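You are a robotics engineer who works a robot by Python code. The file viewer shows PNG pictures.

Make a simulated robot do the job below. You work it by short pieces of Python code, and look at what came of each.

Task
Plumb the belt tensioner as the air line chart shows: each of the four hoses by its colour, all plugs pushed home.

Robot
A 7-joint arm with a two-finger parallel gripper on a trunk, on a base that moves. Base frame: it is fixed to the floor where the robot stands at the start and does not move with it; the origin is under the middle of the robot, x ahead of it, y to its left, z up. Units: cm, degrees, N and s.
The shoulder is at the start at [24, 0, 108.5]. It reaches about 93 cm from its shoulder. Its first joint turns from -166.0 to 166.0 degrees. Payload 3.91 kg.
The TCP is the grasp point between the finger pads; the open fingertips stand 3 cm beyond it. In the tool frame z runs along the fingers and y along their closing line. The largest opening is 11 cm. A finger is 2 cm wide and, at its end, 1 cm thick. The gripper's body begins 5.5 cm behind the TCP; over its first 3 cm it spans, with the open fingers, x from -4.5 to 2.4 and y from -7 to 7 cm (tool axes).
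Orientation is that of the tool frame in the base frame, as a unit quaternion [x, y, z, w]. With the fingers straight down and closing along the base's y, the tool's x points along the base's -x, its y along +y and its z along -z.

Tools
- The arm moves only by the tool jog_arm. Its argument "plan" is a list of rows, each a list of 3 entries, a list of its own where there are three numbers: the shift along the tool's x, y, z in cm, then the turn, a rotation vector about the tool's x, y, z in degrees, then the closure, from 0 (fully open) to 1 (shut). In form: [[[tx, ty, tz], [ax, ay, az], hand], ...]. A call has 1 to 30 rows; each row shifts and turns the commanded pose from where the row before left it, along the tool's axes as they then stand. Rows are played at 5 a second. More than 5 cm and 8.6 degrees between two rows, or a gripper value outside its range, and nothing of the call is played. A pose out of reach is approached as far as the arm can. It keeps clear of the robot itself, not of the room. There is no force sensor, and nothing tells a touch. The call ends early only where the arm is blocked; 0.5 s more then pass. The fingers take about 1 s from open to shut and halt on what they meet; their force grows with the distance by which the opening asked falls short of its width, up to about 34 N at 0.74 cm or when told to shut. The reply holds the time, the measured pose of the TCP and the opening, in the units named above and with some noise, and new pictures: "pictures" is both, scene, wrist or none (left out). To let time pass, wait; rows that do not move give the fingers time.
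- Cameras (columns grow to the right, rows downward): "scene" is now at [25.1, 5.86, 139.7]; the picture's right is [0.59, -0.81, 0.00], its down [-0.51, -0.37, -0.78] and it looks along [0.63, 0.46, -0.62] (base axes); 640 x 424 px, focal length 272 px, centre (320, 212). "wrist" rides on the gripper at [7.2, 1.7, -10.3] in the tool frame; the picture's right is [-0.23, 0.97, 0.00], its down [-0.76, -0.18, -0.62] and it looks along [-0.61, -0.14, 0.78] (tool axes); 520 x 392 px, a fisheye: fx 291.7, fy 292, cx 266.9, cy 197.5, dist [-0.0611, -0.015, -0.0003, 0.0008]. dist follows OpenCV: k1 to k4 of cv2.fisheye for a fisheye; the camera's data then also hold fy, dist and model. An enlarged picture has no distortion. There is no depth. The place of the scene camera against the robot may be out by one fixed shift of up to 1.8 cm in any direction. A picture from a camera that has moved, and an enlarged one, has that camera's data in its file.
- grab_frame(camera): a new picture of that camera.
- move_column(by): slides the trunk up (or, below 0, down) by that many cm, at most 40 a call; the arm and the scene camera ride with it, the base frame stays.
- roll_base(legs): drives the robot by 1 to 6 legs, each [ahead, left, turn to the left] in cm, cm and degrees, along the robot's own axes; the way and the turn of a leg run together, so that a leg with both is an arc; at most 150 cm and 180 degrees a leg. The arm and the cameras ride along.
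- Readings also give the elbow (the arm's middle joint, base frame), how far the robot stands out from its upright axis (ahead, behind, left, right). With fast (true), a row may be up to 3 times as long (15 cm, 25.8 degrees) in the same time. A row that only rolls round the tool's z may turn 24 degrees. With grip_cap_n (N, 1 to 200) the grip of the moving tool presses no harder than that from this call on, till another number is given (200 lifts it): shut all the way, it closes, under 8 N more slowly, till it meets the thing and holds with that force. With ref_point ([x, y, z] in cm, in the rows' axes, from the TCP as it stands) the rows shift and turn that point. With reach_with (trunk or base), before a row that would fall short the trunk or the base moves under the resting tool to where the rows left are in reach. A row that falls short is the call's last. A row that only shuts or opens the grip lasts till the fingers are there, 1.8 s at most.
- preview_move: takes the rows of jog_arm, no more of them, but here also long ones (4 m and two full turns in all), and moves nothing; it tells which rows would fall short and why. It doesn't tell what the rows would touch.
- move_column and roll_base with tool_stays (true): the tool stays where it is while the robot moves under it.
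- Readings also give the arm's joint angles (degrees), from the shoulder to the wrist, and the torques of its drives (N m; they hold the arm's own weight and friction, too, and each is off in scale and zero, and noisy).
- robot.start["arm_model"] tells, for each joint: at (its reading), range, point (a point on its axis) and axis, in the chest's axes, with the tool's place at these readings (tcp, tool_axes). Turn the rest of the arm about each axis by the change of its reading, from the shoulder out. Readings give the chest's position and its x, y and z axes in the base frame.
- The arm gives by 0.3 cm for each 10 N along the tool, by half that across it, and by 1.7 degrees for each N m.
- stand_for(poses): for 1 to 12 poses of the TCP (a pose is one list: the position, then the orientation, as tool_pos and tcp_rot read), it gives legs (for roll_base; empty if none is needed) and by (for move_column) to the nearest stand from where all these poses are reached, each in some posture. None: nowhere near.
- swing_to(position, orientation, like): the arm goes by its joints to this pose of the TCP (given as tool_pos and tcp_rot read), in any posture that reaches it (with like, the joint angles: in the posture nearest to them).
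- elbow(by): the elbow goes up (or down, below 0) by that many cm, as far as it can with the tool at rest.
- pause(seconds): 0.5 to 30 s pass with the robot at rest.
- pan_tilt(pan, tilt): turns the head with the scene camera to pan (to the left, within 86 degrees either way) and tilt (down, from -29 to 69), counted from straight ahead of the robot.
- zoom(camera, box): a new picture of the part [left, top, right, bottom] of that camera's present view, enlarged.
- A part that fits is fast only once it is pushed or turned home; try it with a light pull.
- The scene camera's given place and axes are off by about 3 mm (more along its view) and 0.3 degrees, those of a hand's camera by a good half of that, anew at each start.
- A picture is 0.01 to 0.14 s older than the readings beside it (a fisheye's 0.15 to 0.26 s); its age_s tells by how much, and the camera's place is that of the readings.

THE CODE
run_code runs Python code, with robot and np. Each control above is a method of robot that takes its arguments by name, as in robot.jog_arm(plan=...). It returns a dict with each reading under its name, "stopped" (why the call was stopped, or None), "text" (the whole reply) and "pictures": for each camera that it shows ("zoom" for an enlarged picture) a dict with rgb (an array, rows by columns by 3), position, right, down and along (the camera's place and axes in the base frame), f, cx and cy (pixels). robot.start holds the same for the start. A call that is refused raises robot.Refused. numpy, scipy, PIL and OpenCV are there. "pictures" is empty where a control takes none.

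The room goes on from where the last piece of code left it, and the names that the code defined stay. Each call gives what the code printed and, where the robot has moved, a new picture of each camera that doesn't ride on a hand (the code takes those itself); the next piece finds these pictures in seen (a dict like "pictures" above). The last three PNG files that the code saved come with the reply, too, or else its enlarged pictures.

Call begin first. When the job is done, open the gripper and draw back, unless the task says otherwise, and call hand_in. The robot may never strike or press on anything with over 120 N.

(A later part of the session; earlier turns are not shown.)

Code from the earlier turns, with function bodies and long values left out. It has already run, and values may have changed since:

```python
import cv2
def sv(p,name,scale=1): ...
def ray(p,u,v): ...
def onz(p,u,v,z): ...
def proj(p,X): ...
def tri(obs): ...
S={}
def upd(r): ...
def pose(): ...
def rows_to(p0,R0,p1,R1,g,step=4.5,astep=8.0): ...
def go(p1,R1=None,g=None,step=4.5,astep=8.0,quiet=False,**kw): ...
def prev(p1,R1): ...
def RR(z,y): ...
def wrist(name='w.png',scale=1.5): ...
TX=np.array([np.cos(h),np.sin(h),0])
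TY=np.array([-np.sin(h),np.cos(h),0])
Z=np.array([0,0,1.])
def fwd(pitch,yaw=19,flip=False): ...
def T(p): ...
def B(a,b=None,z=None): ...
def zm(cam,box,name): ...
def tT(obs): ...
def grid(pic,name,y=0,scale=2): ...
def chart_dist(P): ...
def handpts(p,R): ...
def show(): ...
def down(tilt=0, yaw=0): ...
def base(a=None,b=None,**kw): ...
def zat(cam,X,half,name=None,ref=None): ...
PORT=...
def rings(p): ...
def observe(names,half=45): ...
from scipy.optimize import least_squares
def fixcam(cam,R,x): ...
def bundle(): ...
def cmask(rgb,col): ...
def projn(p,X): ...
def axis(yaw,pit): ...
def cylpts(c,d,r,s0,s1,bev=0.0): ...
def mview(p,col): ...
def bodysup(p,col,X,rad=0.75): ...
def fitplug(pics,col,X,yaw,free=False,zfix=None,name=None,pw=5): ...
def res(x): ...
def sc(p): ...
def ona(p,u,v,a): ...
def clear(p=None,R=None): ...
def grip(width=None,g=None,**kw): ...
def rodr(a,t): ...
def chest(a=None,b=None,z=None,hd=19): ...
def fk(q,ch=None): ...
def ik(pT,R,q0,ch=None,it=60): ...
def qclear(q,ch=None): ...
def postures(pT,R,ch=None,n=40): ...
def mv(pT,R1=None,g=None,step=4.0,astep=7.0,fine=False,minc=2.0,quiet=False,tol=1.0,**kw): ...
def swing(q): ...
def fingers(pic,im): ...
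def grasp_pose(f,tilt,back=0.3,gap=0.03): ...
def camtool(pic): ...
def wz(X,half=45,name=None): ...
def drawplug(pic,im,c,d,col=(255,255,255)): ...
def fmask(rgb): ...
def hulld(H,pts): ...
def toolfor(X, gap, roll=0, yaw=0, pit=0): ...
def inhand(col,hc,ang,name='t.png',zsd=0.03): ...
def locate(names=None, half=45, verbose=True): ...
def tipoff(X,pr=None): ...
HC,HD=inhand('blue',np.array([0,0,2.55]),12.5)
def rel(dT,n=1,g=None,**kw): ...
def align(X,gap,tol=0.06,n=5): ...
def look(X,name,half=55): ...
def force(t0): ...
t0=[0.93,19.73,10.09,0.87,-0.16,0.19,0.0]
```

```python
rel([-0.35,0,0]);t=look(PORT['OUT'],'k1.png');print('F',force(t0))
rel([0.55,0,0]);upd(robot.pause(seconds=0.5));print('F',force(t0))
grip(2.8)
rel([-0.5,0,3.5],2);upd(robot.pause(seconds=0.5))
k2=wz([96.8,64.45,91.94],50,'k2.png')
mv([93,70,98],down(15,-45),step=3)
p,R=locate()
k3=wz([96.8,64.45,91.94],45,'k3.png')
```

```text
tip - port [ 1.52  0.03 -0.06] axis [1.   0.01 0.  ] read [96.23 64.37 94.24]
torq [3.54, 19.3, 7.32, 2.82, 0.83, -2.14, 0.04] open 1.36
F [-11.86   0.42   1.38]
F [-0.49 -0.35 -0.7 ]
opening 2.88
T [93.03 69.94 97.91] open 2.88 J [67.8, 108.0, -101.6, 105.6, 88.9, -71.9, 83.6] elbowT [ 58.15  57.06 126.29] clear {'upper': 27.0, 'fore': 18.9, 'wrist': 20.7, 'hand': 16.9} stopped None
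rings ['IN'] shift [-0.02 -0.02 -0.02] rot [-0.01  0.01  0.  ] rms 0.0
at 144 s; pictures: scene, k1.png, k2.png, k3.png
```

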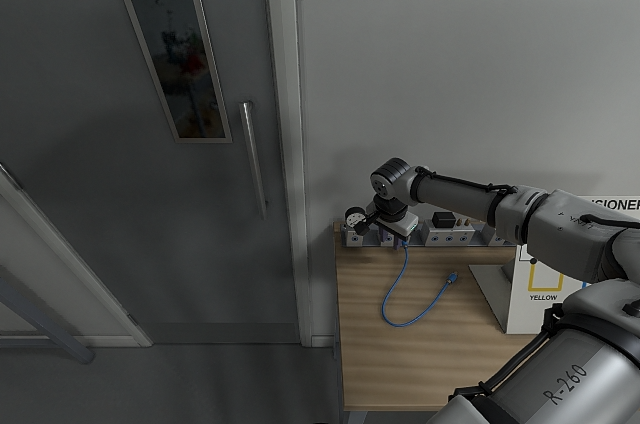

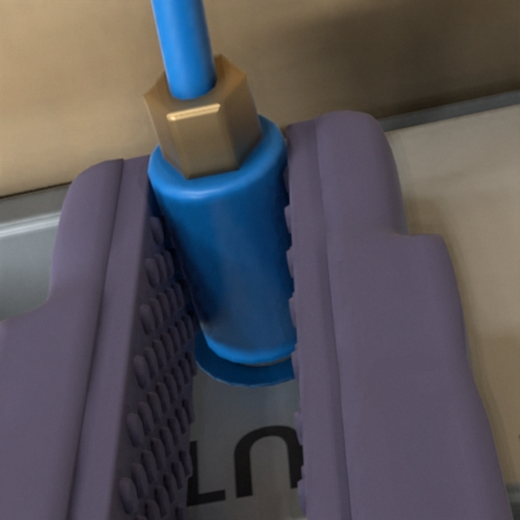

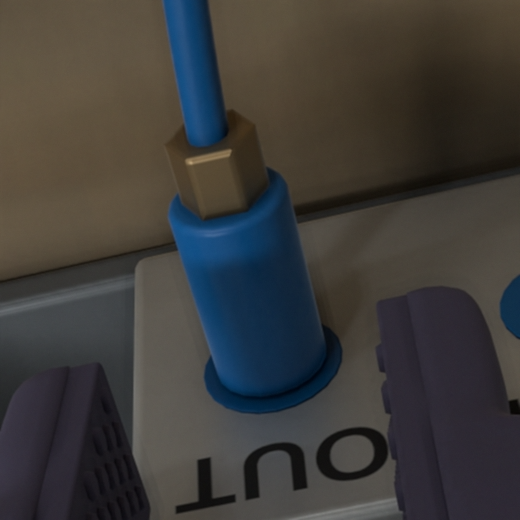

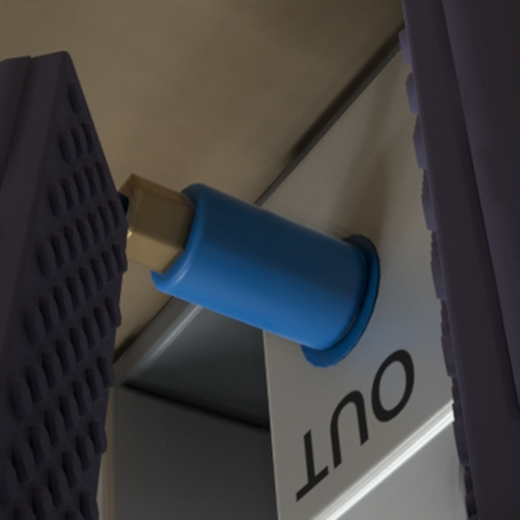

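```python
def seat(pic,n,name):
    im=np.clip(pic['rgb']*1.6,0,255).astype(np.uint8);X=B(PORT[n]);t=np.linspace(0,2*np.pi,50)[:,None];ring=np.cos(t)*TY+np.sin(t)*Z
    for s_,r_,c in((0,0.73,(255,255,0)),(-2.5,0.73,(255,255,0)),(0,0.93,(255,0,255))):
        cv2.polylines(im,[projn(pic,X+s_*TX+r_*ring).round().astype(np.int32)],True,c,1)
    if name:sv(im,name,1.3)
    return im
sv(np.hstack([seat(k2,'OUT',None),seat(k3,'OUT',None)]),'t.png',1.3)
r=robot.grab_frame(camera='scene');ps3=sc(r['pictures']['scene'])
X=T(onz(ps3,452,277,88.7));print(X,T(onz(ps3,447,286,88.7)))
mv([X[0]-1.5,X[1]+1,97],down(12,0),step=3)
upd(robot.pause(seconds=0.5))
b4=wz(X,70,'b4.png')
f2=fitplug([b4],'blue',X,-15,name='b4.png')
```

```text
[87.37 53.52 88.7 ] [84.63 55.81 88.7 ]
Traceback (most recent call last):
  File "code40", line 11, in <module>
    mv([X[0]-1.5,X[1]+1,97],down(12,0),step=3)
    ~~^^^^^^^^^^^^^^^^^^^^^^^^^^^^^^^^^^^^^^^^
  File "code28", line 6, in mv
    if min(c.values())<minc: raise Exception(f'too near the chart at {t:.2f}: {c}')
                             ^^^^^^^^^^^^^^^^^^^^^^^^^^^^^^^^^^^^^^^^^^^^^^^^^^^^^^
Exception: too near the chart at 0.93: {'upper': np.float64(27.0), 'fore': np.float64(6.0), 'wrist': np.float64(3.9), 'hand': np.float64(1.5)}
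at 144 s; pictures: t.png
```

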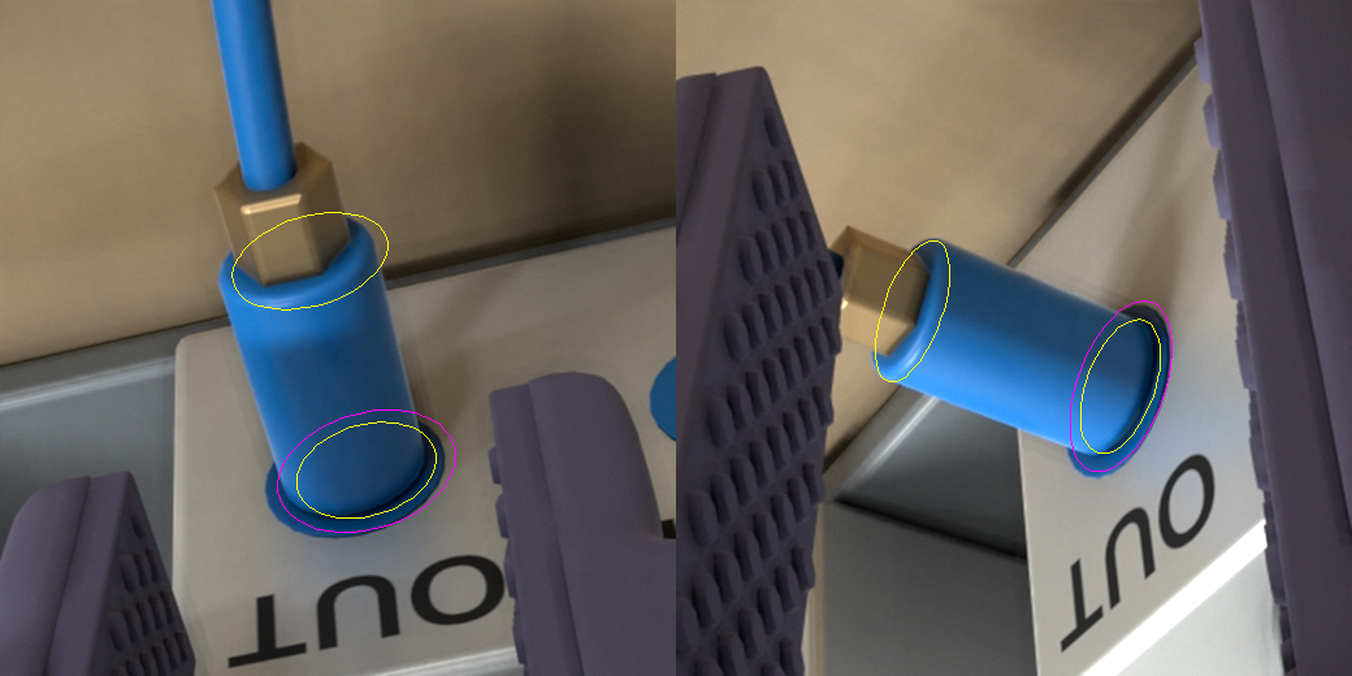

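```python
mv([85,59,98],down(12,-20),step=3)
upd(robot.pause(seconds=0.5))
b4=wz([86.5,54,88.7],70,'b4.png')
f2=fitplug([b4],'blue',[86.5,54,88.7],-25,name='b4.png')
w=wrist()
gp,gR,e=grasp_pose(f2,12);print(gp,clear(B(gp),gR))
for tl in (0,5):
    gp,gR,e=grasp_pose(f2,tl);print(gp,clear(B(gp),gR))
```

```text
T [84.86 58.99 98.01] open 2.88 J [88.9, 105.6, -98.2, 109.4, 94.1, -68.1, 40.3] elbowT [ 46.11  52.89 124.95] clear {'upper': 35.8, 'fore': 10.8, 'wrist': 7.9, 'hand': 4.3} stopped None
blue fit [ 86.15  54.48  89.74 -51.64 -38.86] rms 0.09
[85.64 55.13 92.18] {'upper': np.float64(35.8), 'fore': np.float64(7.0), 'wrist': np.float64(5.4), 'hand': np.float64(1.6)}
[85.96 54.72 92.04] {'upper': np.float64(35.8), 'fore': np.float64(2.8), 'wrist': np.float64(2.8), 'hand': np.float64(2.2)}
[85.83 54.88 92.12] {'upper': np.float64(35.8), 'fore': np.float64(4.5), 'wrist': np.float64(4.1), 'hand': np.float64(1.4)}
at 146 s; pictures: scene, b4.png, w.png
```

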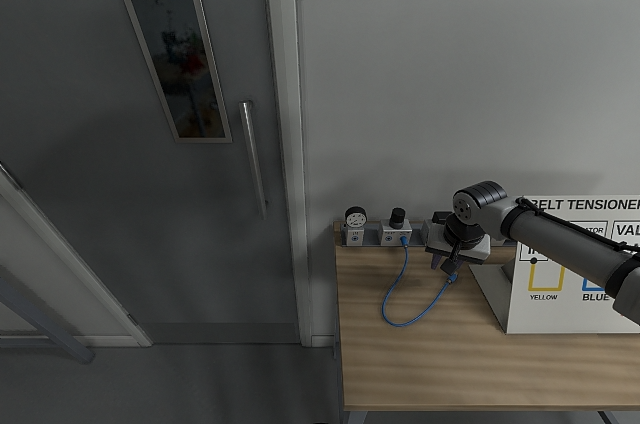

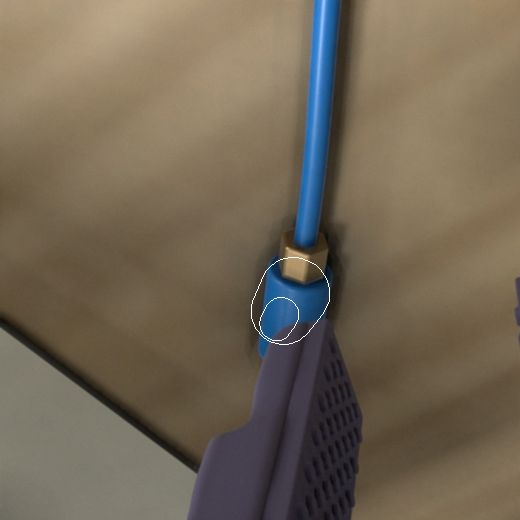

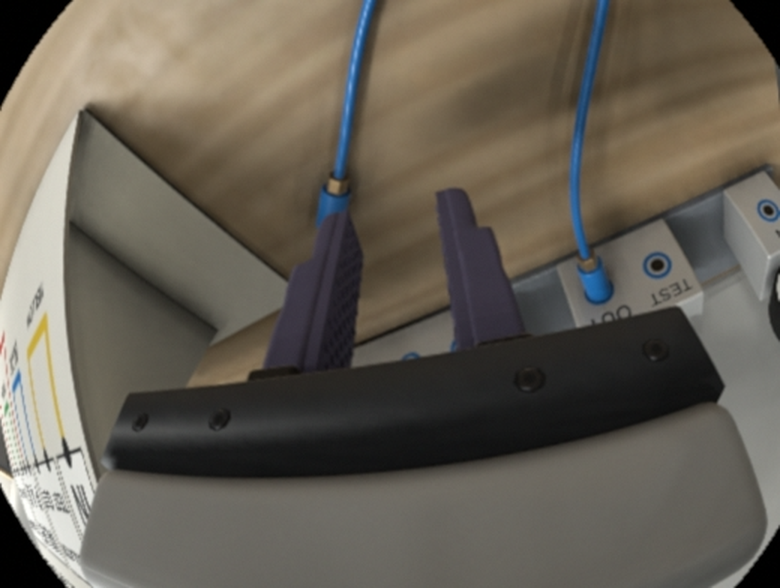

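```python
mv([88.5,57,98],down(12,-30),step=3)
upd(robot.pause(seconds=0.5))
b4=wz([86.5,54,88.7],60,'b4.png')
f2=fitplug([b4],'blue',[86.5,54,88.7],-30,name='b4.png',pw=2)
for tl in (0,5,12,20):
    gp,gR,e=grasp_pose(f2,tl);print(gp,clear(B(gp),gR))
hp=handpts(B(gp),gR);print(hp[np.argmin(chart_dist(hp))])
```

```text
T [88.52 57.24 98.04] open 2.88 J [82.8, 105.1, -99.9, 100.4, 94.8, -69.7, 47.0] elbowT [ 49.73  53.59 124.77] clear {'upper': 32.7, 'fore': 8.2, 'wrist': 6.6, 'hand': 3.4} stopped None
blue fit [ 87.09  53.84  88.76 -46.68   0.32] rms 0.004
[86.88 54.06 91.06] {'upper': np.float64(32.7), 'fore': np.float64(2.2), 'wrist': np.float64(2.2), 'hand': np.float64(2.3)}
[86.74 54.21 91.13] {'upper': np.float64(32.7), 'fore': np.float64(3.6), 'wrist': np.float64(3.5), 'hand': np.float64(2.3)}
[86.53 54.44 91.2 ] {'upper': np.float64(32.7), 'fore': np.float64(5.8), 'wrist': np.float64(4.8), 'hand': np.float64(2.1)}
[86.27 54.72 91.22] {'upper': np.float64(32.7), 'fore': np.float64(8.4), 'wrist': np.float64(5.9), 'hand': np.float64(2.1)}
[ 81.73  49.32 102.15]
at 147 s; pictures: scene, b4.png
```

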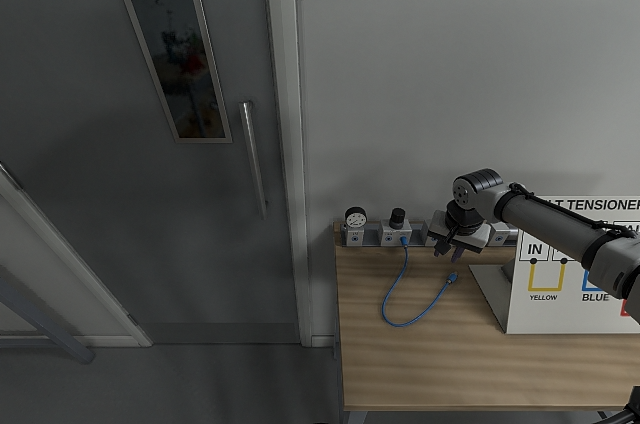

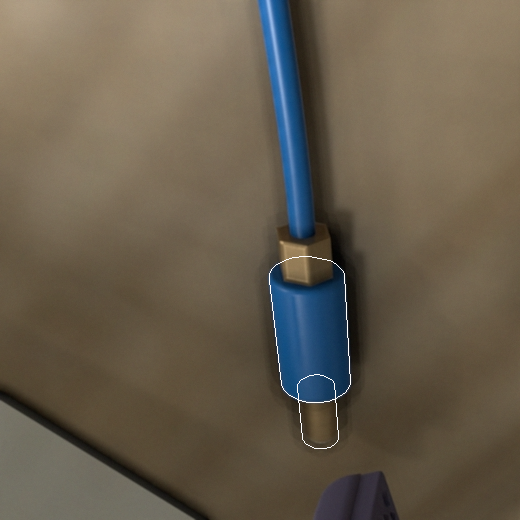

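```python
def plug_in_tool(col,f,name=None,half=60):
    upd(robot.pause(seconds=0.5));pic=wz(f[:3],half);f=fitplug([pic],col,f[:3],f[3],name=name,pw=2);p,R=pose()
    ct=R.inv().apply(B(f[:3])-p);dt=R.inv().apply(axis(f[3],f[4]));print('   in tool',ct,'yaw',round(np.degrees(np.arcsin(dt[1])),1),'ang',round(np.degrees(np.arctan2(dt[2],-dt[0])),1))
    return f,ct,dt
def pick(col,f,tilt=12,minc=1.2,back=0.3):
    global HC,HD
    gp,gR,e=grasp_pose(f,tilt,back)
    mv(gp+[0,0,3],gR,minc=minc,step=3,quiet=True)
    f,ct,dt=plug_in_tool(col,f)
    gp,gR,e=grasp_pose(f,tilt,back)
    mv(gp+[0,0,0.7],gR,minc=minc,step=1.5,quiet=True)
    f,ct,dt=plug_in_tool(col,f)
    gp,gR,e=grasp_pose(f,tilt,back)
    mv(gp,gR,minc=minc,step=1.5)
    f,ct,dt=plug_in_tool(col,f,'g1.png')
    if abs(ct[1])>0.45 or not 2.2<ct[2]<2.7: raise Exception('plug not well placed')
    grip(g=1.0);p0=np.array(S['tool_pos'])
    rel([0,0,3],2);upd(robot.pause(seconds=0.5))
    HC,HD=inhand(col,np.array([ct[0],0,ct[2]+0.08]),np.degrees(np.arctan2(dt[2],-dt[0])),'g2.png',zsd=0.06);print('open',S['opening'])
pick('blue',f2)
```

```text
Traceback (most recent call last):
  File "code43", line 21, in <module>
    pick('blue',f2)
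    ~~~~^^^^^^^^^^^
  File "code43", line 9, in pick
    mv(gp+[0,0,3],gR,minc=minc,step=3,quiet=True)
    ~~^^^^^^^^^^^^^^^^^^^^^^^^^^^^^^^^^^^^^^^^^^^
  File "code28", line 6, in mv
    if min(c.values())<minc: raise Exception(f'too near the chart at {t:.2f}: {c}')
                             ^^^^^^^^^^^^^^^^^^^^^^^^^^^^^^^^^^^^^^^^^^^^^^^^^^^^^^
Exception: too near the chart at 0.86: {'upper': np.float64(32.7), 'fore': np.float64(6.5), 'wrist': np.float64(4.8), 'hand': np.float64(1.1)}
at 147 s; pictures: none, as the robot has not moved
```

```python
def pick(col,f,tilt=12,minc=1.2,back=0.3,hov=(0,0,3)):
    global HC,HD
    gp,gR,e=grasp_pose(f,tilt,back)
    mv(gp+hov,gR,minc=minc,step=3,quiet=True)
    f,ct,dt=plug_in_tool(col,f)
    gp,gR,e=grasp_pose(f,tilt,back)
    mv(gp+[0,0,1.5],gR,minc=minc,step=1.5,quiet=True)
    f,ct,dt=plug_in_tool(col,f)
    gp,gR,e=grasp_pose(f,tilt,back)
    mv(gp,gR,minc=minc,step=1.0)
    f,ct,dt=plug_in_tool(col,f,'g1.png')
    if abs(ct[1])>0.45 or not 2.2<ct[2]<2.7: raise Exception('plug not well placed')
    grip(g=1.0)
    rel(list(hov),2);upd(robot.pause(seconds=0.5))
    HC,HD=inhand(col,np.array([ct[0],0,ct[2]+0.08]),np.degrees(np.arctan2(dt[2],-dt[0])),'g2.png',zsd=0.06);print('open',S['opening'])
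pick('blue',f2,hov=(0.3,0.9,3))
```

```text
blue fit [ 87.05  53.84  88.69 -46.84  -0.13] rms 0.005
   in tool [-0.14 -0.97  5.71] yaw -0.1 ang 12.1
blue fit [ 87.02  53.78  88.66 -46.84  -0.37] rms 0.007
   in tool [ 0.33 -0.01  4.12] yaw 0.2 ang 12.6
T [86.54 54.41 91.19] open 2.87 J [83.5, 100.7, -106.7, 100.2, 86.5, -66.3, 64.4] elbowT [ 49.62  52.53 121.88] clear {'upper': 31.2, 'fore': 5.8, 'wrist': 4.8, 'hand': 2.1} stopped None
blue fit [ 87.05  53.67  88.75 -46.28  -0.31] rms 0.007
   in tool [-0.36 -0.12  2.56] yaw 0.3 ang 12.3
opening 1.4
in hand [-0.22 -0.13  2.63] 136
open 1.4
at 154 s; pictures: scene, g1.png, g2.png
```

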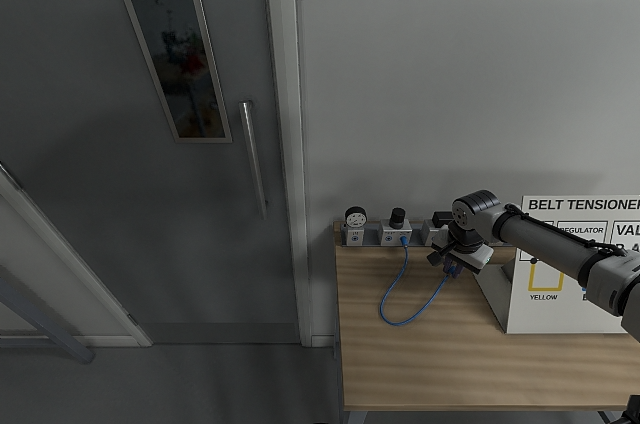

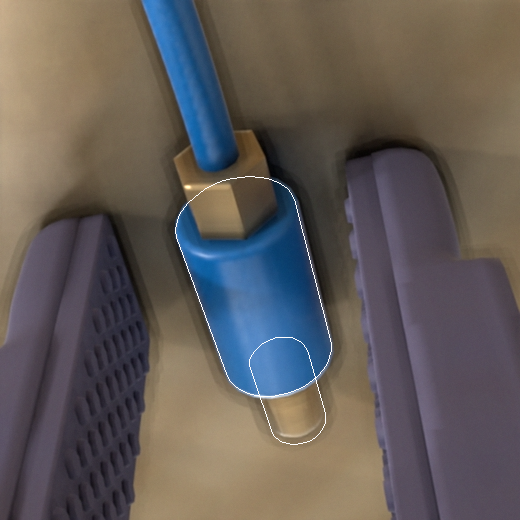

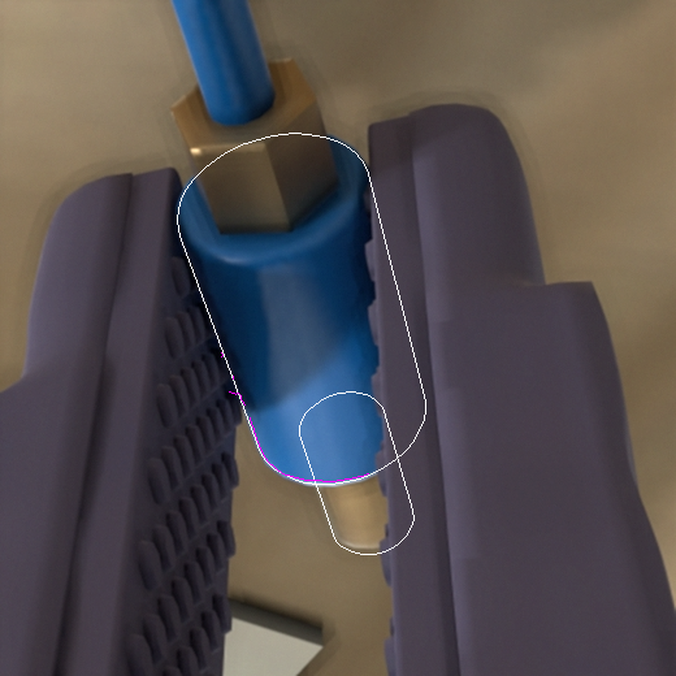

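```python
PORT['PUSH']=[98.1,37.6,91.94]
mv([89,58,97],down(12,-20),step=3,minc=1.2)
tp,tR=toolfor(PORT['P'],2.0,roll=8)
mv(tp,tR,step=3)
print(clear(B(tp+[3.5,0,0]),tR))
del PORT['PUSH']
HC,HD=inhand('blue',HC,12.3,'g2.png',zsd=0.03)
def align(X,gap,tol=0.09,n=6):
    for i in range(n):
        t=tipoff(X,locate(verbose=(i==0)));e=np.array([-gap,0,0])-t
        if np.hypot(e[1],e[2])<tol and abs(e[0])<0.2:return t
        rel(e*(np.array([1,.7,.7]) if i>0 else 1))
    return tipoff(X,locate(verbose=False))
align(PORT['P'],0.35)
look(PORT['P'],'k1.png');t0=list(S['joint torques'])
w=wrist()
```

```text
T [89.02 57.99 96.93] open 1.4 J [82.5, 103.1, -99.7, 100.7, 93.6, -68.8, 38.1] elbowT [ 50.1   53.22 123.54] clear {'upper': 31.7, 'fore': 8.2, 'wrist': 7.1, 'hand': 4.8} stopped None
T [92.72 55.88 94.47] open 1.4 J [77.1, 100.6, -102.9, 93.0, 89.0, -67.0, 16.0] elbowT [ 53.35  53.69 122.  ] clear {'upper': 28.2, 'fore': 6.5, 'wrist': 6.6, 'hand': 6.0} stopped None
{'upper': np.float64(28.2), 'fore': np.float64(6.3), 'wrist': np.float64(7.6), 'hand': np.float64(8.8)}
in hand [-0.19  0.01  2.63] 165
rings ['TEST', 'B'] shift [ 0.05  0.06 -0.03] rot [0.04 0.   0.01] rms 0.001
tip - port [-1.95  0.09 -0.01] axis [ 1.  0. -0.] read [92.71 55.86 94.49]
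tip - port [-0.72  0.09 -0.02] axis [ 1. -0. -0.] read [94.14 55.83 94.41]
tip - port [-0.24  0.2   0.14] axis [ 1. -0. -0.] read [94.53 55.9  94.51]
tip - port [-0.37 -0.21  0.06] axis [ 1. -0. -0.] read [94.42 55.63 94.48]
tip - port [-0.18  0.19 -0.25] axis [ 1. -0. -0.] read [94.5  55.76 94.29]
tip - port [-0.66 -0.01  0.02] axis [ 1. -0. -0.] read [94.15 55.75 94.51]
tip - port [-0.08  0.07  0.06] axis [ 1. -0. -0.] read [94.52 55.8  94.58]
tip - port [-0.07  0.08  0.07] axis [ 1. -0. -0.] read [94.52 55.8  94.58]
torq [0.87, 20.39, 10.67, 0.3, -0.23, 0.21, -0.03] open 1.4
at 164 s; pictures: scene, g2.png, k1.png, w.png
```

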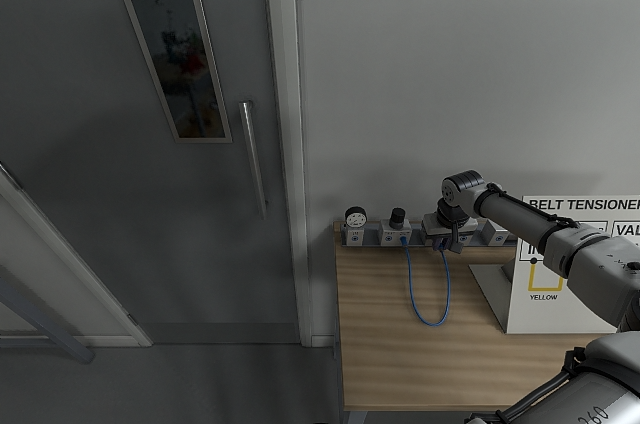

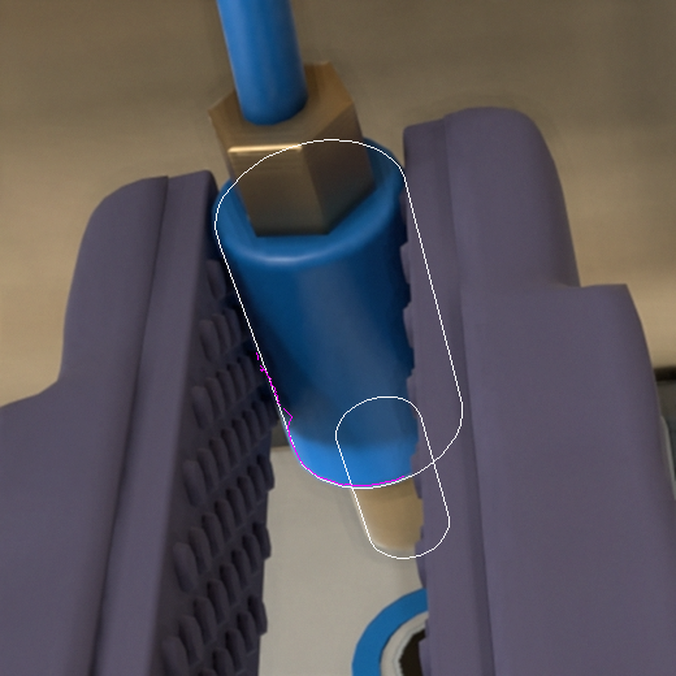

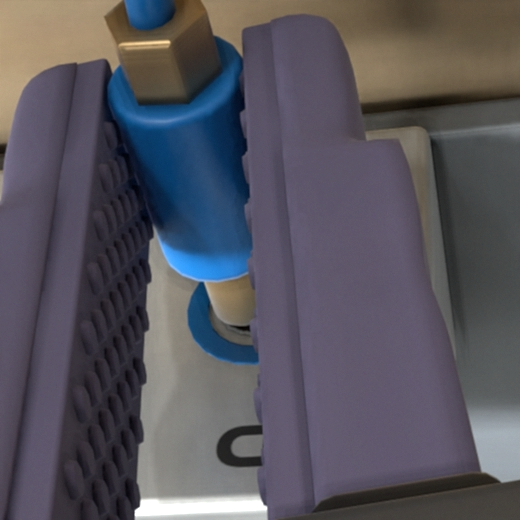

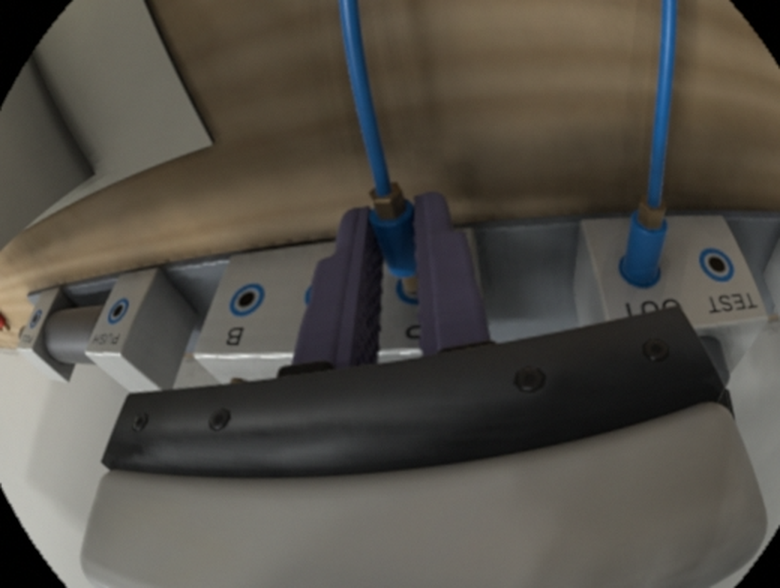

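```python
def push(n,fmax=26.5):
    X=PORT[n];last=None
    for i in range(12):
        rel([0.45 if i<3 else 0.35,0,0]);p,R=locate(verbose=False);t=T(p+R.apply(HC+2.65*HD))-np.array(X);F=force(t0)
        print(i,'tip',t,'F',F,S['opening'])
        if t[0]<0.35 and F[0]>9: look(X,'k1.png');raise Exception('on the face')
        if F[0]>fmax or t[0]>1.7:break
    look(X,'k1.png');return t,F
push('P')
```

```text
0 tip [ 0.38 -0.12 -0.08] F [ 1.52 -1.48  1.92] 1.4
1 tip [ 0.61  0.08 -0.15] F [ 5.6  -3.29  2.98] 1.4
2 tip [0.88 0.03 0.01] F [ 7.51 -3.49  2.23] 1.4
3 tip [ 0.92  0.   -0.09] F [13.31 -5.1   2.02] 1.4
4 tip [ 1.41  0.12 -0.28] F [11.58 -4.67  3.34] 1.4
5 tip [ 1.39  0.12 -0.24] F [17.19 -6.23  4.56] 1.4
6 tip [ 1.51 -0.08 -0.06] F [27.11 -6.59  2.43] 1.4
tip - port [ 1.53 -0.08 -0.05] axis [ 1.   -0.   -0.03] read [96.18 55.7  94.51]
torq [-4.82, 25.96, 16.94, -4.02, -3.01, 6.07, 0.11] open 1.4
at 171 s; pictures: scene, k1.png
```

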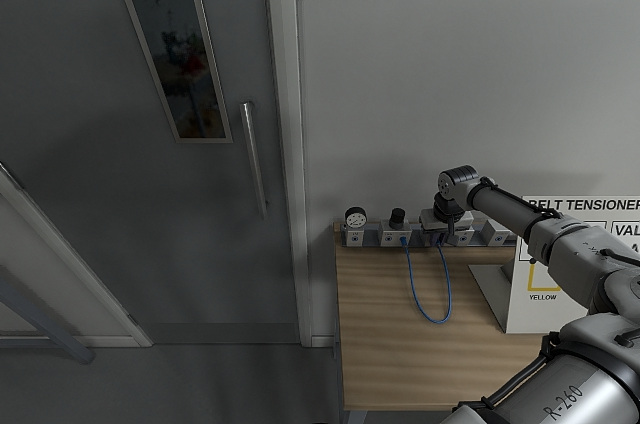

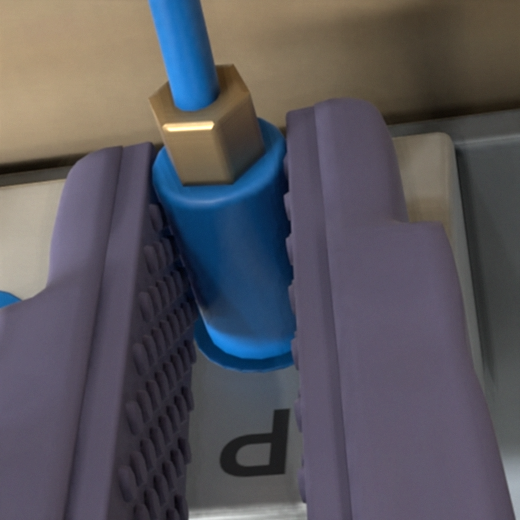

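```python
def setforce(Fd,n=4,tol=2.5):
    for i in range(n):
        F=force(t0)
        if abs(F[0]-Fd)<tol:break
        rel([float(np.clip((Fd-F[0])*0.04,-1.0,1.0)),0,0]);upd(robot.pause(seconds=0.5))
    return force(t0)
def finish(n,up=(-0.3,0,4)):
    X=PORT[n];setforce(0);F=setforce(-8);t=look(X,'k1.png');print('pull',F)
    print('rest',setforce(2))
    grip(2.6);rel(list(up),2);upd(robot.pause(seconds=0.5));show()
    return wz(np.array(X)-[1.2,0,0],50,'k2.png')
k2=finish('P',(-0.3,0.6,4))
PORT['PUSH']=[98.1,37.6,91.94];PORT['PULL']=[98.1,23,91.94]
w=wrist()
pz=wz([98.1,33,92],60,'pz.png');print([(r_,ona(pz,r_[0],r_[1],98.1)) for r_ in rings(pz)])
```

```text
tip - port [ 1.6  -0.04 -0.01] axis [1. 0. 0.] read [96.3  55.68 94.42]
torq [4.06, 22.72, 9.41, 1.28, 0.17, -1.67, 0.09] open 1.4
pull [-9.88  0.31  5.02]
rest [ 3.39 -3.2   4.28]
opening 2.56
T [96.14 56.4  98.63] open 2.56 J [72.0, 102.9, -100.6, 85.9, 93.4, -70.1, 13.1] elbowT [ 55.86  55.41 123.43] clear {'upper': 27.1, 'fore': 7.6, 'wrist': 7.6, 'hand': 7.1} stopped None
[((421.5310516357422, 276.0597381591797, (16.57489013671875, 42.50407028198242), (13.796600341796875, 31.898927688598633)), array([98.1 , 37.44, 91.86]))]
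at 178 s; pictures: scene, k2.png, w.png, pz.png
```

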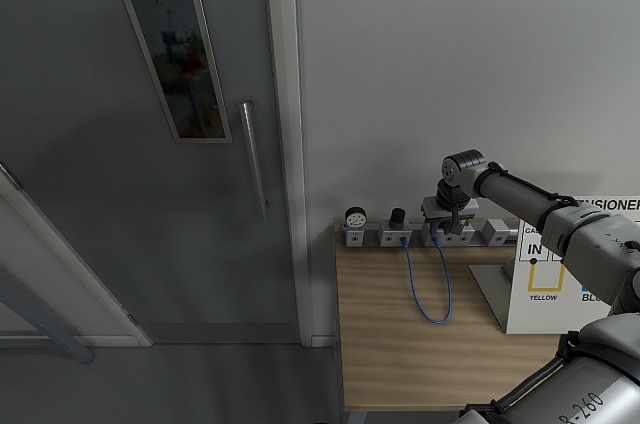

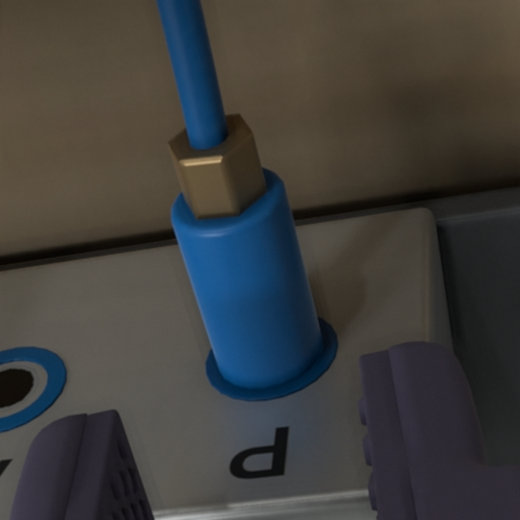

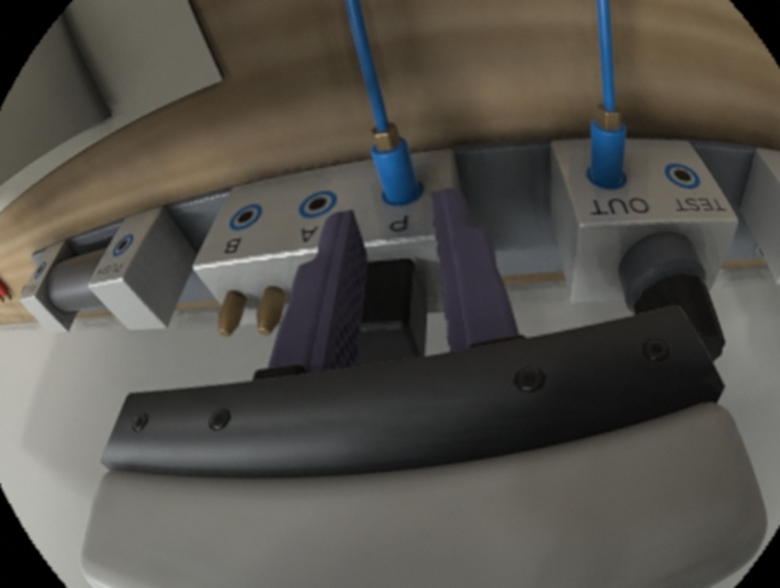

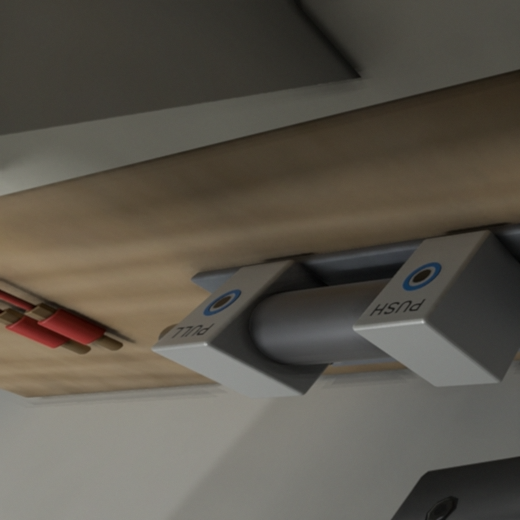

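```python
print(ona(pz,222,302,98.1))
PORT['PUSH']=[98.1,37.5,91.94];PORT['PULL']=[98.1,float(ona(pz,222,302,98.1)[1]),91.94]
mv([92,64,106],down(15,0))
mv([78,72,128],down(30,0))
upd(robot.elbow(by=15));show()
base(14,0)
r=robot.pan_tilt(pan=-15,tilt=45)
```

```text
[98.1  24.05 91.84]
T [ 91.74  63.83 105.87] open 2.56 J [79.6, 107.4, -90.4, 100.8, 101.2, -72.7, 21.7] elbowT [ 51.84  54.44 126.96] clear {'upper': 32.1, 'fore': 15.3, 'wrist': 12.1, 'hand': 9.5} stopped None
T [ 78.12  71.95 128.03] open 2.56 J [97.0, 108.7, -49.3, 119.5, 111.6, -87.8, 34.3] elbowT [ 40.6   54.13 129.9 ] clear {'upper': 42.9, 'fore': 38.6, 'wrist': 31.6, 'hand': 27.1} stopped None
T [ 78.11  71.92 128.03] open 2.56 J [98.9, 111.0, -50.3, 119.3, 113.5, -85.2, 33.1] elbowT [ 39.66  55.11 131.5 ] clear {'upper': 44.4, 'fore': 39.1, 'wrist': 31.6, 'hand': 27.1} stopped None
base [13.71  0.25  0.  ] 18.8
T [ 73.57 -15.36 128.03] open 2.56 J [98.9, 110.9, -50.3, 119.3, 113.5, -85.2, 33.1] elbowT [ 34.82 -32.62 131.14] clear {'upper': 39.0, 'fore': 40.3, 'wrist': 31.4, 'hand': 25.6} stopped None
at 190 s; pictures: scene
```

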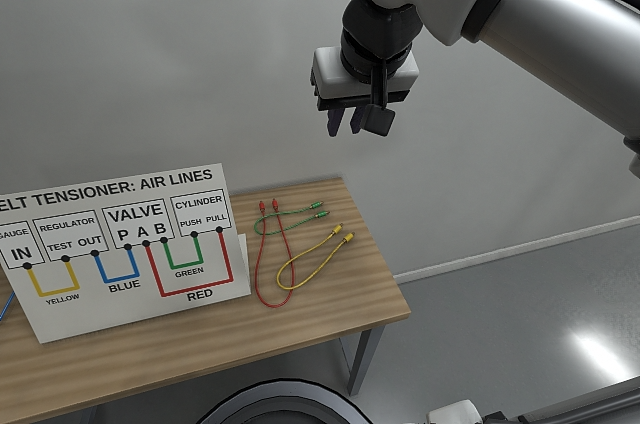

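```python
ps4=sc(seen['scene'])
Y1=T(onz(ps4,338,228,88.7));Y2=T(onz(ps4,349,237,88.7));print(Y1,Y2)
mv([84,-19,110],down(15,-35))
mv([Y2[0]+1,Y2[1]+0.5,99],down(12,-45))
upd(robot.pause(seconds=0.5))
y1=wz((Y1+Y2)/2,75,'y1.png');sv(mview(y1,'yellow'),'y1m.png')
fy1=fitplug([y1],'yellow',Y1,-45,pw=2);fy2=fitplug([y1],'yellow',Y2,-45,name='y1.png',pw=2)
```

```text
[ 86.65 -19.96  88.7 ] [ 82.73 -21.86  88.7 ]
T [ 84.04 -18.98 109.9 ] open 2.56 J [78.6, 106.6, -81.4, 109.7, 94.4, -86.4, 68.0] elbowT [ 47.45 -32.47 127.43] clear {'upper': 39.0, 'fore': 22.8, 'wrist': 19.6, 'hand': 16.5} stopped None
T [ 83.68 -21.34  99.  ] open 2.56 J [78.2, 99.3, -92.4, 109.4, 86.7, -82.0, 76.7] elbowT [ 48.25 -33.81 122.15] clear {'upper': 38.8, 'fore': 20.6, 'wrist': 20.5, 'hand': 16.4} stopped None
yellow fit [ 85.81 -19.26  89.27 -53.57   0.06] rms 0.009
yellow fit [ 82.48 -21.47  88.83 -60.31  -0.51] rms 0.01
at 193 s; pictures: scene, y1m.png, y1.png
```

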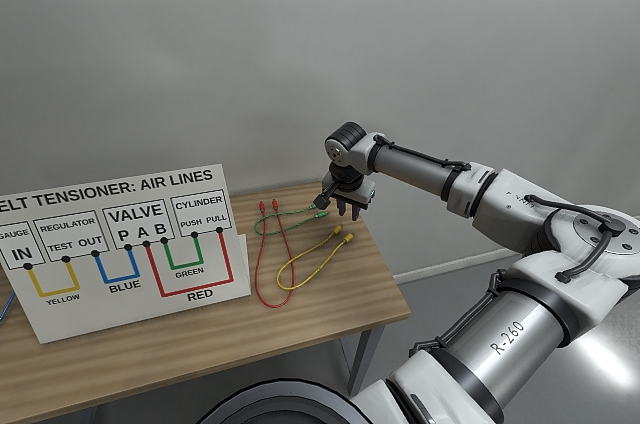

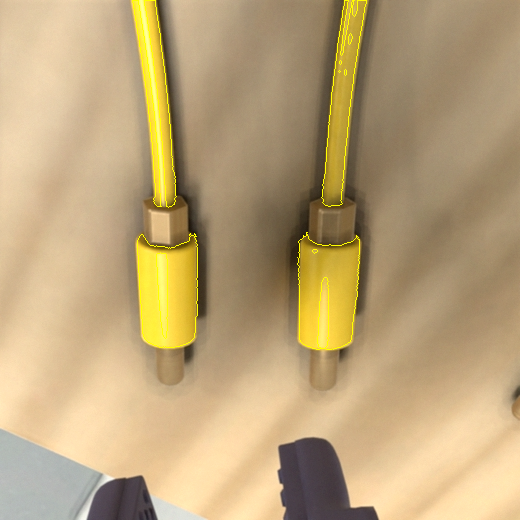

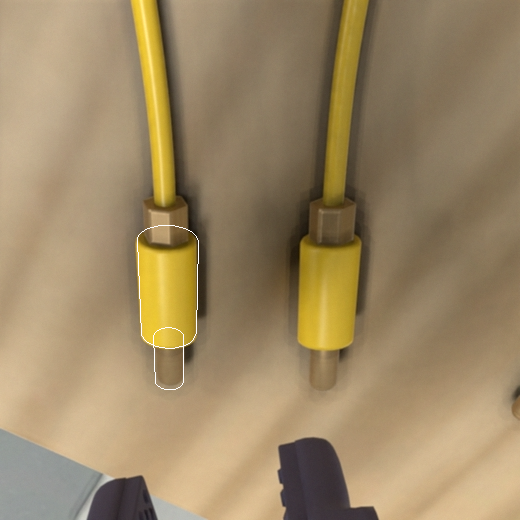

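```python
hsv=cv2.cvtColor(y1['rgb'],cv2.COLOR_RGB2HSV);print(hsv[290,290:368:3].T)
def cmask(rgb,col):
    hsv=cv2.cvtColor(cv2.GaussianBlur(rgb,(3,3),0),cv2.COLOR_RGB2HSV).astype(int);H,Sa,V=hsv[...,0],hsv[...,1],hsv[...,2]
    if col=='blue':m=(H>95)&(H<115)&(Sa>120)
    if col=='green':m=(H>55)&(H<90)&(Sa>100)
    if col=='red':m=((H<6)|(H>170))&(Sa>130)
    if col=='yellow':m=(H>21)&(H<33)&(Sa>175)
    return (m&(V>15)).astype(np.uint8)
fy1=fitplug([y1],'yellow',Y1,-45,pw=2);fy2=fitplug([y1],'yellow',Y2,-45,name='y1.png',pw=2)
pick('yellow',fy2)
```

```text
[[ 18  18  18  22  23  24  23  23  23  24  23  23  23  23  23  23  24  24  23  24  23  23  22  20  18  18]
 [125 118 127 175 216 209 202 192 196 202 180 157 161 178 185 188 187 187 189 193 197 205 168 130 100  88]
 [ 55  56  56  99 112 117 121 125 126 125 130 138 135 130 131 130 128 127 123 119 119 113 103  45  51  64]]
yellow fit [ 86.07 -19.35  88.75 -47.68  -4.29] rms 0.075
yellow fit [ 82.52 -21.55  88.65 -60.28  -0.21] rms 0.012
yellow fit [ 82.72 -21.74  88.51 -59.28  -0.17] rms 0.006
   in tool [0.06 0.08 5.84] yaw 1.1 ang 12.2
yellow fit [ 82.73 -21.81  88.35 -59.05  -0.08] rms 0.008
   in tool [ 0.13 -0.25  4.38] yaw 0.5 ang 12.1
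T [ 82.34 -21.08  91.17] open 2.56 J [76.8, 93.8, -101.3, 110.7, 77.1, -79.2, 95.0] elbowT [ 49.17 -33.59 118.59] clear {'upper': 38.7, 'fore': 18.6, 'wrist': 18.6, 'hand': 13.7} stopped None
yellow fit [ 82.77 -22.26  88.1  -58.17  -0.01] rms 0.011
   in tool [-0.56 -0.23  3.26] yaw 1.0 ang 12.3
Traceback (most recent call last):
  File "code50", line 11, in <module>
    pick('yellow',fy2)
    ~~~~^^^^^^^^^^^^^^
  File "code44", line 13, in pick
    if abs(ct[1])>0.45 or not 2.2<ct[2]<2.7: raise Exception('plug not well placed')
                                             ^^^^^^^^^^^^^^^^^^^^^^^^^^^^^^^^^^^^^^^
Exception: plug not well placed
at 198 s; pictures: scene, y1.png, g1.png
```

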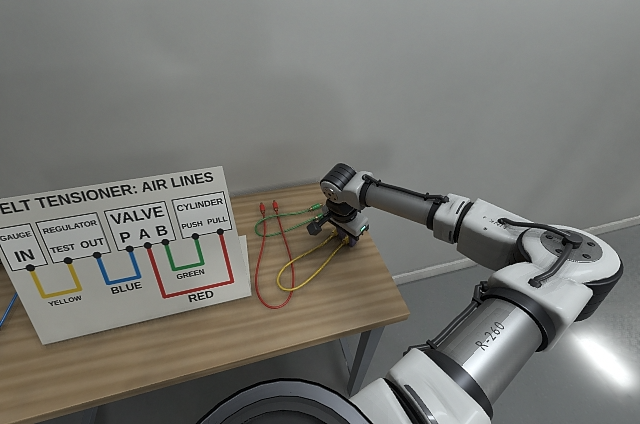

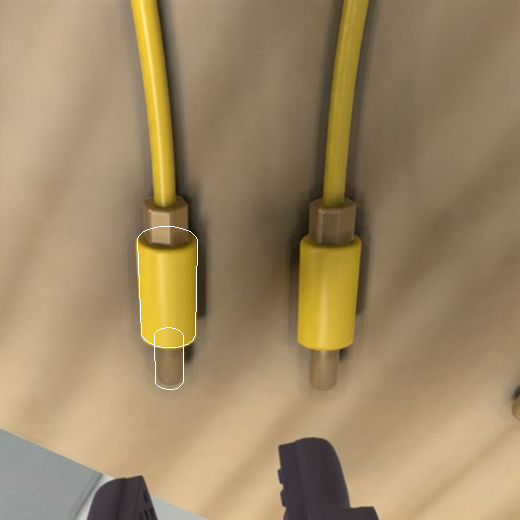

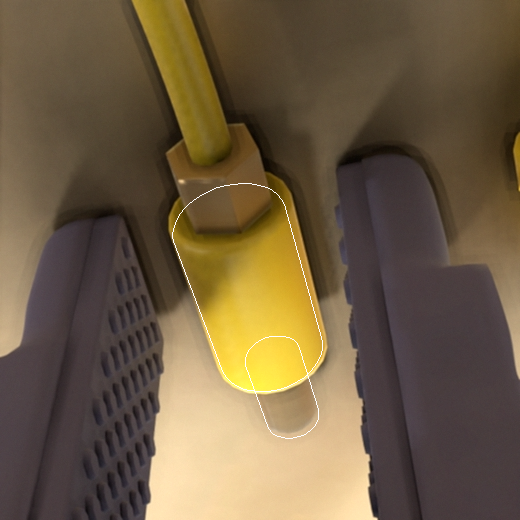

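```python
from scipy.ndimage import map_coordinates,gaussian_filter
print(S['joint torques']);rel([0,0,0.4]);upd(robot.pause(seconds=0.5));show();print(S['joint torques'])
def edgefit(pic,x,zfix=None,pw=2,name=None,rngs=(14,6,4)):
    lab=cv2.cvtColor(pic['rgb'],cv2.COLOR_RGB2LAB).astype(float);lab[...,0]*=0.35;lab=gaussian_filter(lab,(0.8,0.8,0));x=np.array(x[:5],float)
    def hull(x):
        P=projn(pic,cylpts(B(x[:3]),axis(x[3],x[4]),0.73,-1.25,1.25,0.05));return P[cv2.convexHull(P.astype(np.float32),returnPoints=False)[:,0]]
    for rg in rngs:
        H=hull(x);Hc=np.r_[H,H[:1]];L=np.r_[0,np.cumsum(np.linalg.norm(np.diff(Hc,axis=0),axis=1))];ss=np.linspace(0,L[-1],120,endpoint=False)
        Pn=np.c_[np.interp(ss,L,Hc[:,0]),np.interp(ss,L,Hc[:,1])];tg=np.roll(Pn,-1,0)-np.roll(Pn,1,0);N=np.c_[tg[:,1],-tg[:,0]];N/=np.linalg.norm(N,axis=1)[:,None]
        if ((Pn-Pn.mean(0))*N).sum()<0:N=-N
        c=B(x[:3]);d=axis(x[3],x[4]);uu=proj(pic,c-d*.1)-proj(pic,c);uu/=np.linalg.norm(uu);k=N@uu<0.35
        o=np.arange(-rg,rg+.01,0.5);E=[]
        for pt,n in zip(Pn[k],N[k]):
            q=pt+o[:,None]*n;v=np.stack([map_coordinates(lab[...,i],[q[:,1],q[:,0]],order=1,mode='nearest') for i in range(3)],1)
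            g=np.linalg.norm(np.gradient(v,axis=0),axis=1);E.append(q[np.argmax(g)])
        E=np.array(E);kk=np.linalg.norm(c-pic['position'])/pic['f']
        def res(x):
            return np.r_[hulld(hull(x)[:,None,:],E)*kk/0.015,x[4]/pw,[] if zfix is None else (x[2]-zfix)/0.03]
        f=least_squares(res,x,loss='cauchy');x=f.x
    print('edge fit',x,'med',round(float(np.median(np.abs(f.fun))*0.015),3))
    if name:
        im=pic['rgb'].copy();drawplug(pic,im,B(x[:3]),axis(x[3],x[4]))
        for a_,b_ in E.round().astype(int):
            if 0<=a_<im.shape[1] and 0<=b_<im.shape[0]:im[b_,a_]=(255,0,255)
        sv(im,name,1.3)
    return x
print('blue check');edgefit(b4,f2);print(f2)
def cmask(rgb,col):
    hsv=cv2.cvtColor(cv2.GaussianBlur(rgb,(3,3),0),cv2.COLOR_RGB2HSV).astype(int);H,Sa,V=hsv[...,0],hsv[...,1],hsv[...,2]
    if col=='blue':m=(H>95)&(H<115)&(Sa>120)
    if col=='green':m=(H>55)&(H<90)&(Sa>100)
    if col=='red':m=((H<6)|(H>170))&(Sa>130)
    if col=='yellow':m=(H>20)&(H<33)&(Sa>150)
    return (m&(V>15)).astype(np.uint8)
def plug_in_tool(col,f,name=None,half=60):
    upd(robot.pause(seconds=0.5));pic=wz(f[:3],half);f=fitplug([pic],col,f[:3],f[3],pw=2,zfix=88.72);f=edgefit(pic,f,name=name);p,R=pose()
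    ct=R.inv().apply(B(f[:3])-p);dt=R.inv().apply(axis(f[3],f[4]));print('   in tool',ct,'yaw',round(np.degrees(np.arcsin(dt[1])),1),'ang',round(np.degrees(np.arctan2(dt[2],-dt[0])),1))
    return f,ct,dt
f,ct,dt=plug_in_tool('yellow',fy2,'g1.png')
```

```text
[0.24, 14.41, 7.05, 3.02, 0.31, 0.09, -0.04]
T [ 82.31 -21.08  91.17] open 2.59 J [76.9, 93.8, -101.2, 110.9, 77.2, -79.4, 95.0] elbowT [ 48.69 -33.85 118.76] clear {'upper': 38.9, 'fore': 18.6, 'wrist': 18.6, 'hand': 13.6} stopped None
[0.66, 16.25, 8.68, 3.26, 0.22, -0.16, -0.05]
blue check
edge fit [ 86.93  54.1   89.21 -46.43   0.59] med 0.001
[ 87.09  53.84  88.76 -46.68   0.32   0.8    2.6 ]
yellow fit [ 82.54 -21.58  88.72 -59.34  -3.22] rms 0.012
edge fit [ 82.48 -21.41  88.88 -59.52  -1.56] med 0.001
   in tool [ 0.12 -0.    2.32] yaw -0.3 ang 13.8
at 199 s; pictures: scene, g1.png
```

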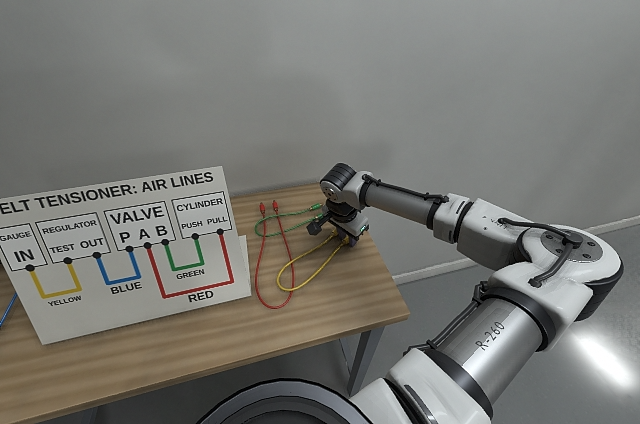

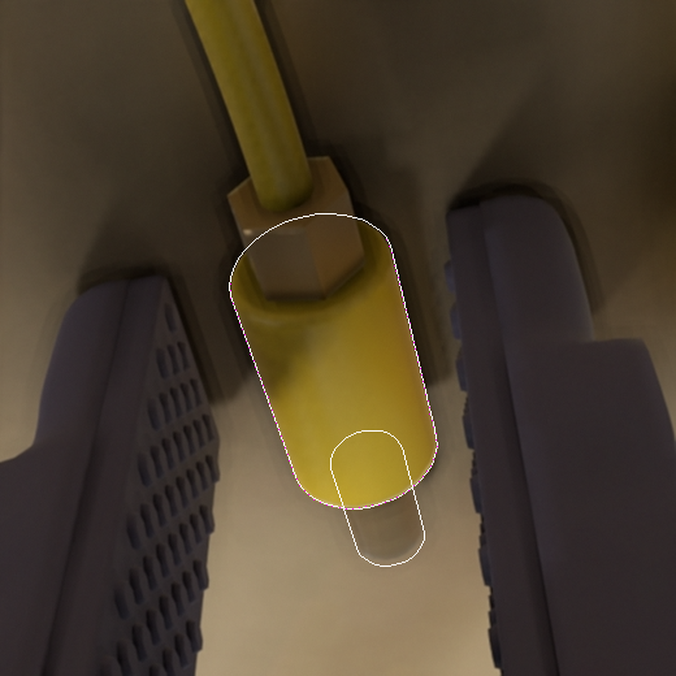

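```python
import inspect
PR=0.75
def edgefit(pic,x,zfix=None,pw=1,name=None,rngs=(14,6,4)):
    lab=cv2.cvtColor(pic['rgb'],cv2.COLOR_RGB2LAB).astype(float);lab[...,0]*=0.35;lab=gaussian_filter(lab,(0.8,0.8,0));x=np.array(x[:5],float)
    def hull(x):
        P=projn(pic,cylpts(B(x[:3]),axis(x[3],x[4]),PR,-1.25,1.25,0.05));return P[cv2.convexHull(P.astype(np.float32),returnPoints=False)[:,0]]
    for rg in rngs:
        H=hull(x);Hc=np.r_[H,H[:1]];L=np.r_[0,np.cumsum(np.linalg.norm(np.diff(Hc,axis=0),axis=1))];ss=np.linspace(0,L[-1],120,endpoint=False)
        Pn=np.c_[np.interp(ss,L,Hc[:,0]),np.interp(ss,L,Hc[:,1])];tg=np.roll(Pn,-1,0)-np.roll(Pn,1,0);N=np.c_[tg[:,1],-tg[:,0]];N/=np.linalg.norm(N,axis=1)[:,None]
        if ((Pn-Pn.mean(0))*N).sum()<0:N=-N
        c=B(x[:3]);d=axis(x[3],x[4]);uu=proj(pic,c-d*.1)-proj(pic,c);uu/=np.linalg.norm(uu);k=N@uu<0.35
        o=np.arange(-rg,rg+.01,0.5);E=[]
        for pt,n in zip(Pn[k],N[k]):
            q=pt+o[:,None]*n;v=np.stack([map_coordinates(lab[...,i],[q[:,1],q[:,0]],order=1,mode='nearest') for i in range(3)],1)
            g=np.linalg.norm(np.gradient(v,axis=0),axis=1);E.append(q[np.argmax(g)])
        E=np.array(E);kk=np.linalg.norm(c-pic['position'])/pic['f']
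        def res(x):
            return np.r_[hulld(hull(x)[:,None,:],E)*kk/0.015,x[4]/pw,[] if zfix is None else (x[2]-zfix)/0.08]
        f=least_squares(res,x,loss='cauchy');x=f.x
    print('edge fit',x,'med',round(float(np.median(np.abs(f.fun))*0.015),3))
    if name:
        im=pic['rgb'].copy();drawplug(pic,im,B(x[:3]),axis(x[3],x[4]))
        for a_,b_ in E.round().astype(int):
            if 0<=a_<im.shape[1] and 0<=b_<im.shape[0]:im[b_,a_]=(255,0,255)
        sv(im,name,1.3)
    return x
def plug_in_tool(col,f,name=None,half=60):
    upd(robot.pause(seconds=0.5));pic=wz(f[:3],half);f=fitplug([pic],col,f[:3],f[3],pw=2,zfix=88.75);f=edgefit(pic,f,zfix=88.75,name=name);p,R=pose()
    ct=R.inv().apply(B(f[:3])-p);dt=R.inv().apply(axis(f[3],f[4]));print('   in tool',ct,'yaw',round(np.degrees(np.arcsin(dt[1])),1),'ang',round(np.degrees(np.arctan2(dt[2],-dt[0])),1))
    return f,ct,dt
rel([0,0,1.5]);upd(robot.pause(seconds=0.5))
pick('yellow',f,hov=(0,0,2.5))
```

```text
yellow fit [ 82.62 -21.65  88.76 -58.82   2.08] rms 0.016
edge fit [ 82.62 -21.66  88.76 -59.37  -0.35] med 0.0
   in tool [ 0.07 -0.02  5.12] yaw 0.2 ang 12.5
yellow fit [ 82.5  -21.46  88.75 -59.24  -0.3 ] rms 0.008
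edge fit [ 82.55 -21.55  88.65 -59.25  -0.39] med 0.0
   in tool [ 0.02 -0.01  4.11] yaw -0.3 ang 12.2
T [ 82.08 -20.89  91.18] open 2.58 J [77.4, 93.4, -101.0, 111.6, 76.7, -79.4, 96.0] elbowT [ 48.75 -33.77 118.49] clear {'upper': 38.9, 'fore': 18.6, 'wrist': 18.6, 'hand': 13.5} stopped None
yellow fit [ 82.67 -21.6   88.75 -59.63  -4.8 ] rms 0.014
edge fit [ 82.71 -21.69  88.61 -59.34  -0.74] med 0.0
   in tool [-0.45  0.12  2.72] yaw 0.2 ang 12.9
Traceback (most recent call last):
  File "code52", line 33, in <module>
    pick('yellow',f,hov=(0,0,2.5))
    ~~~~^^^^^^^^^^^^^^^^^^^^^^^^^^
  File "code44", line 13, in pick
    if abs(ct[1])>0.45 or not 2.2<ct[2]<2.7: raise Exception('plug not well placed')
                                             ^^^^^^^^^^^^^^^^^^^^^^^^^^^^^^^^^^^^^^^
Exception: plug not well placed
at 204 s; pictures: scene, g1.png
```

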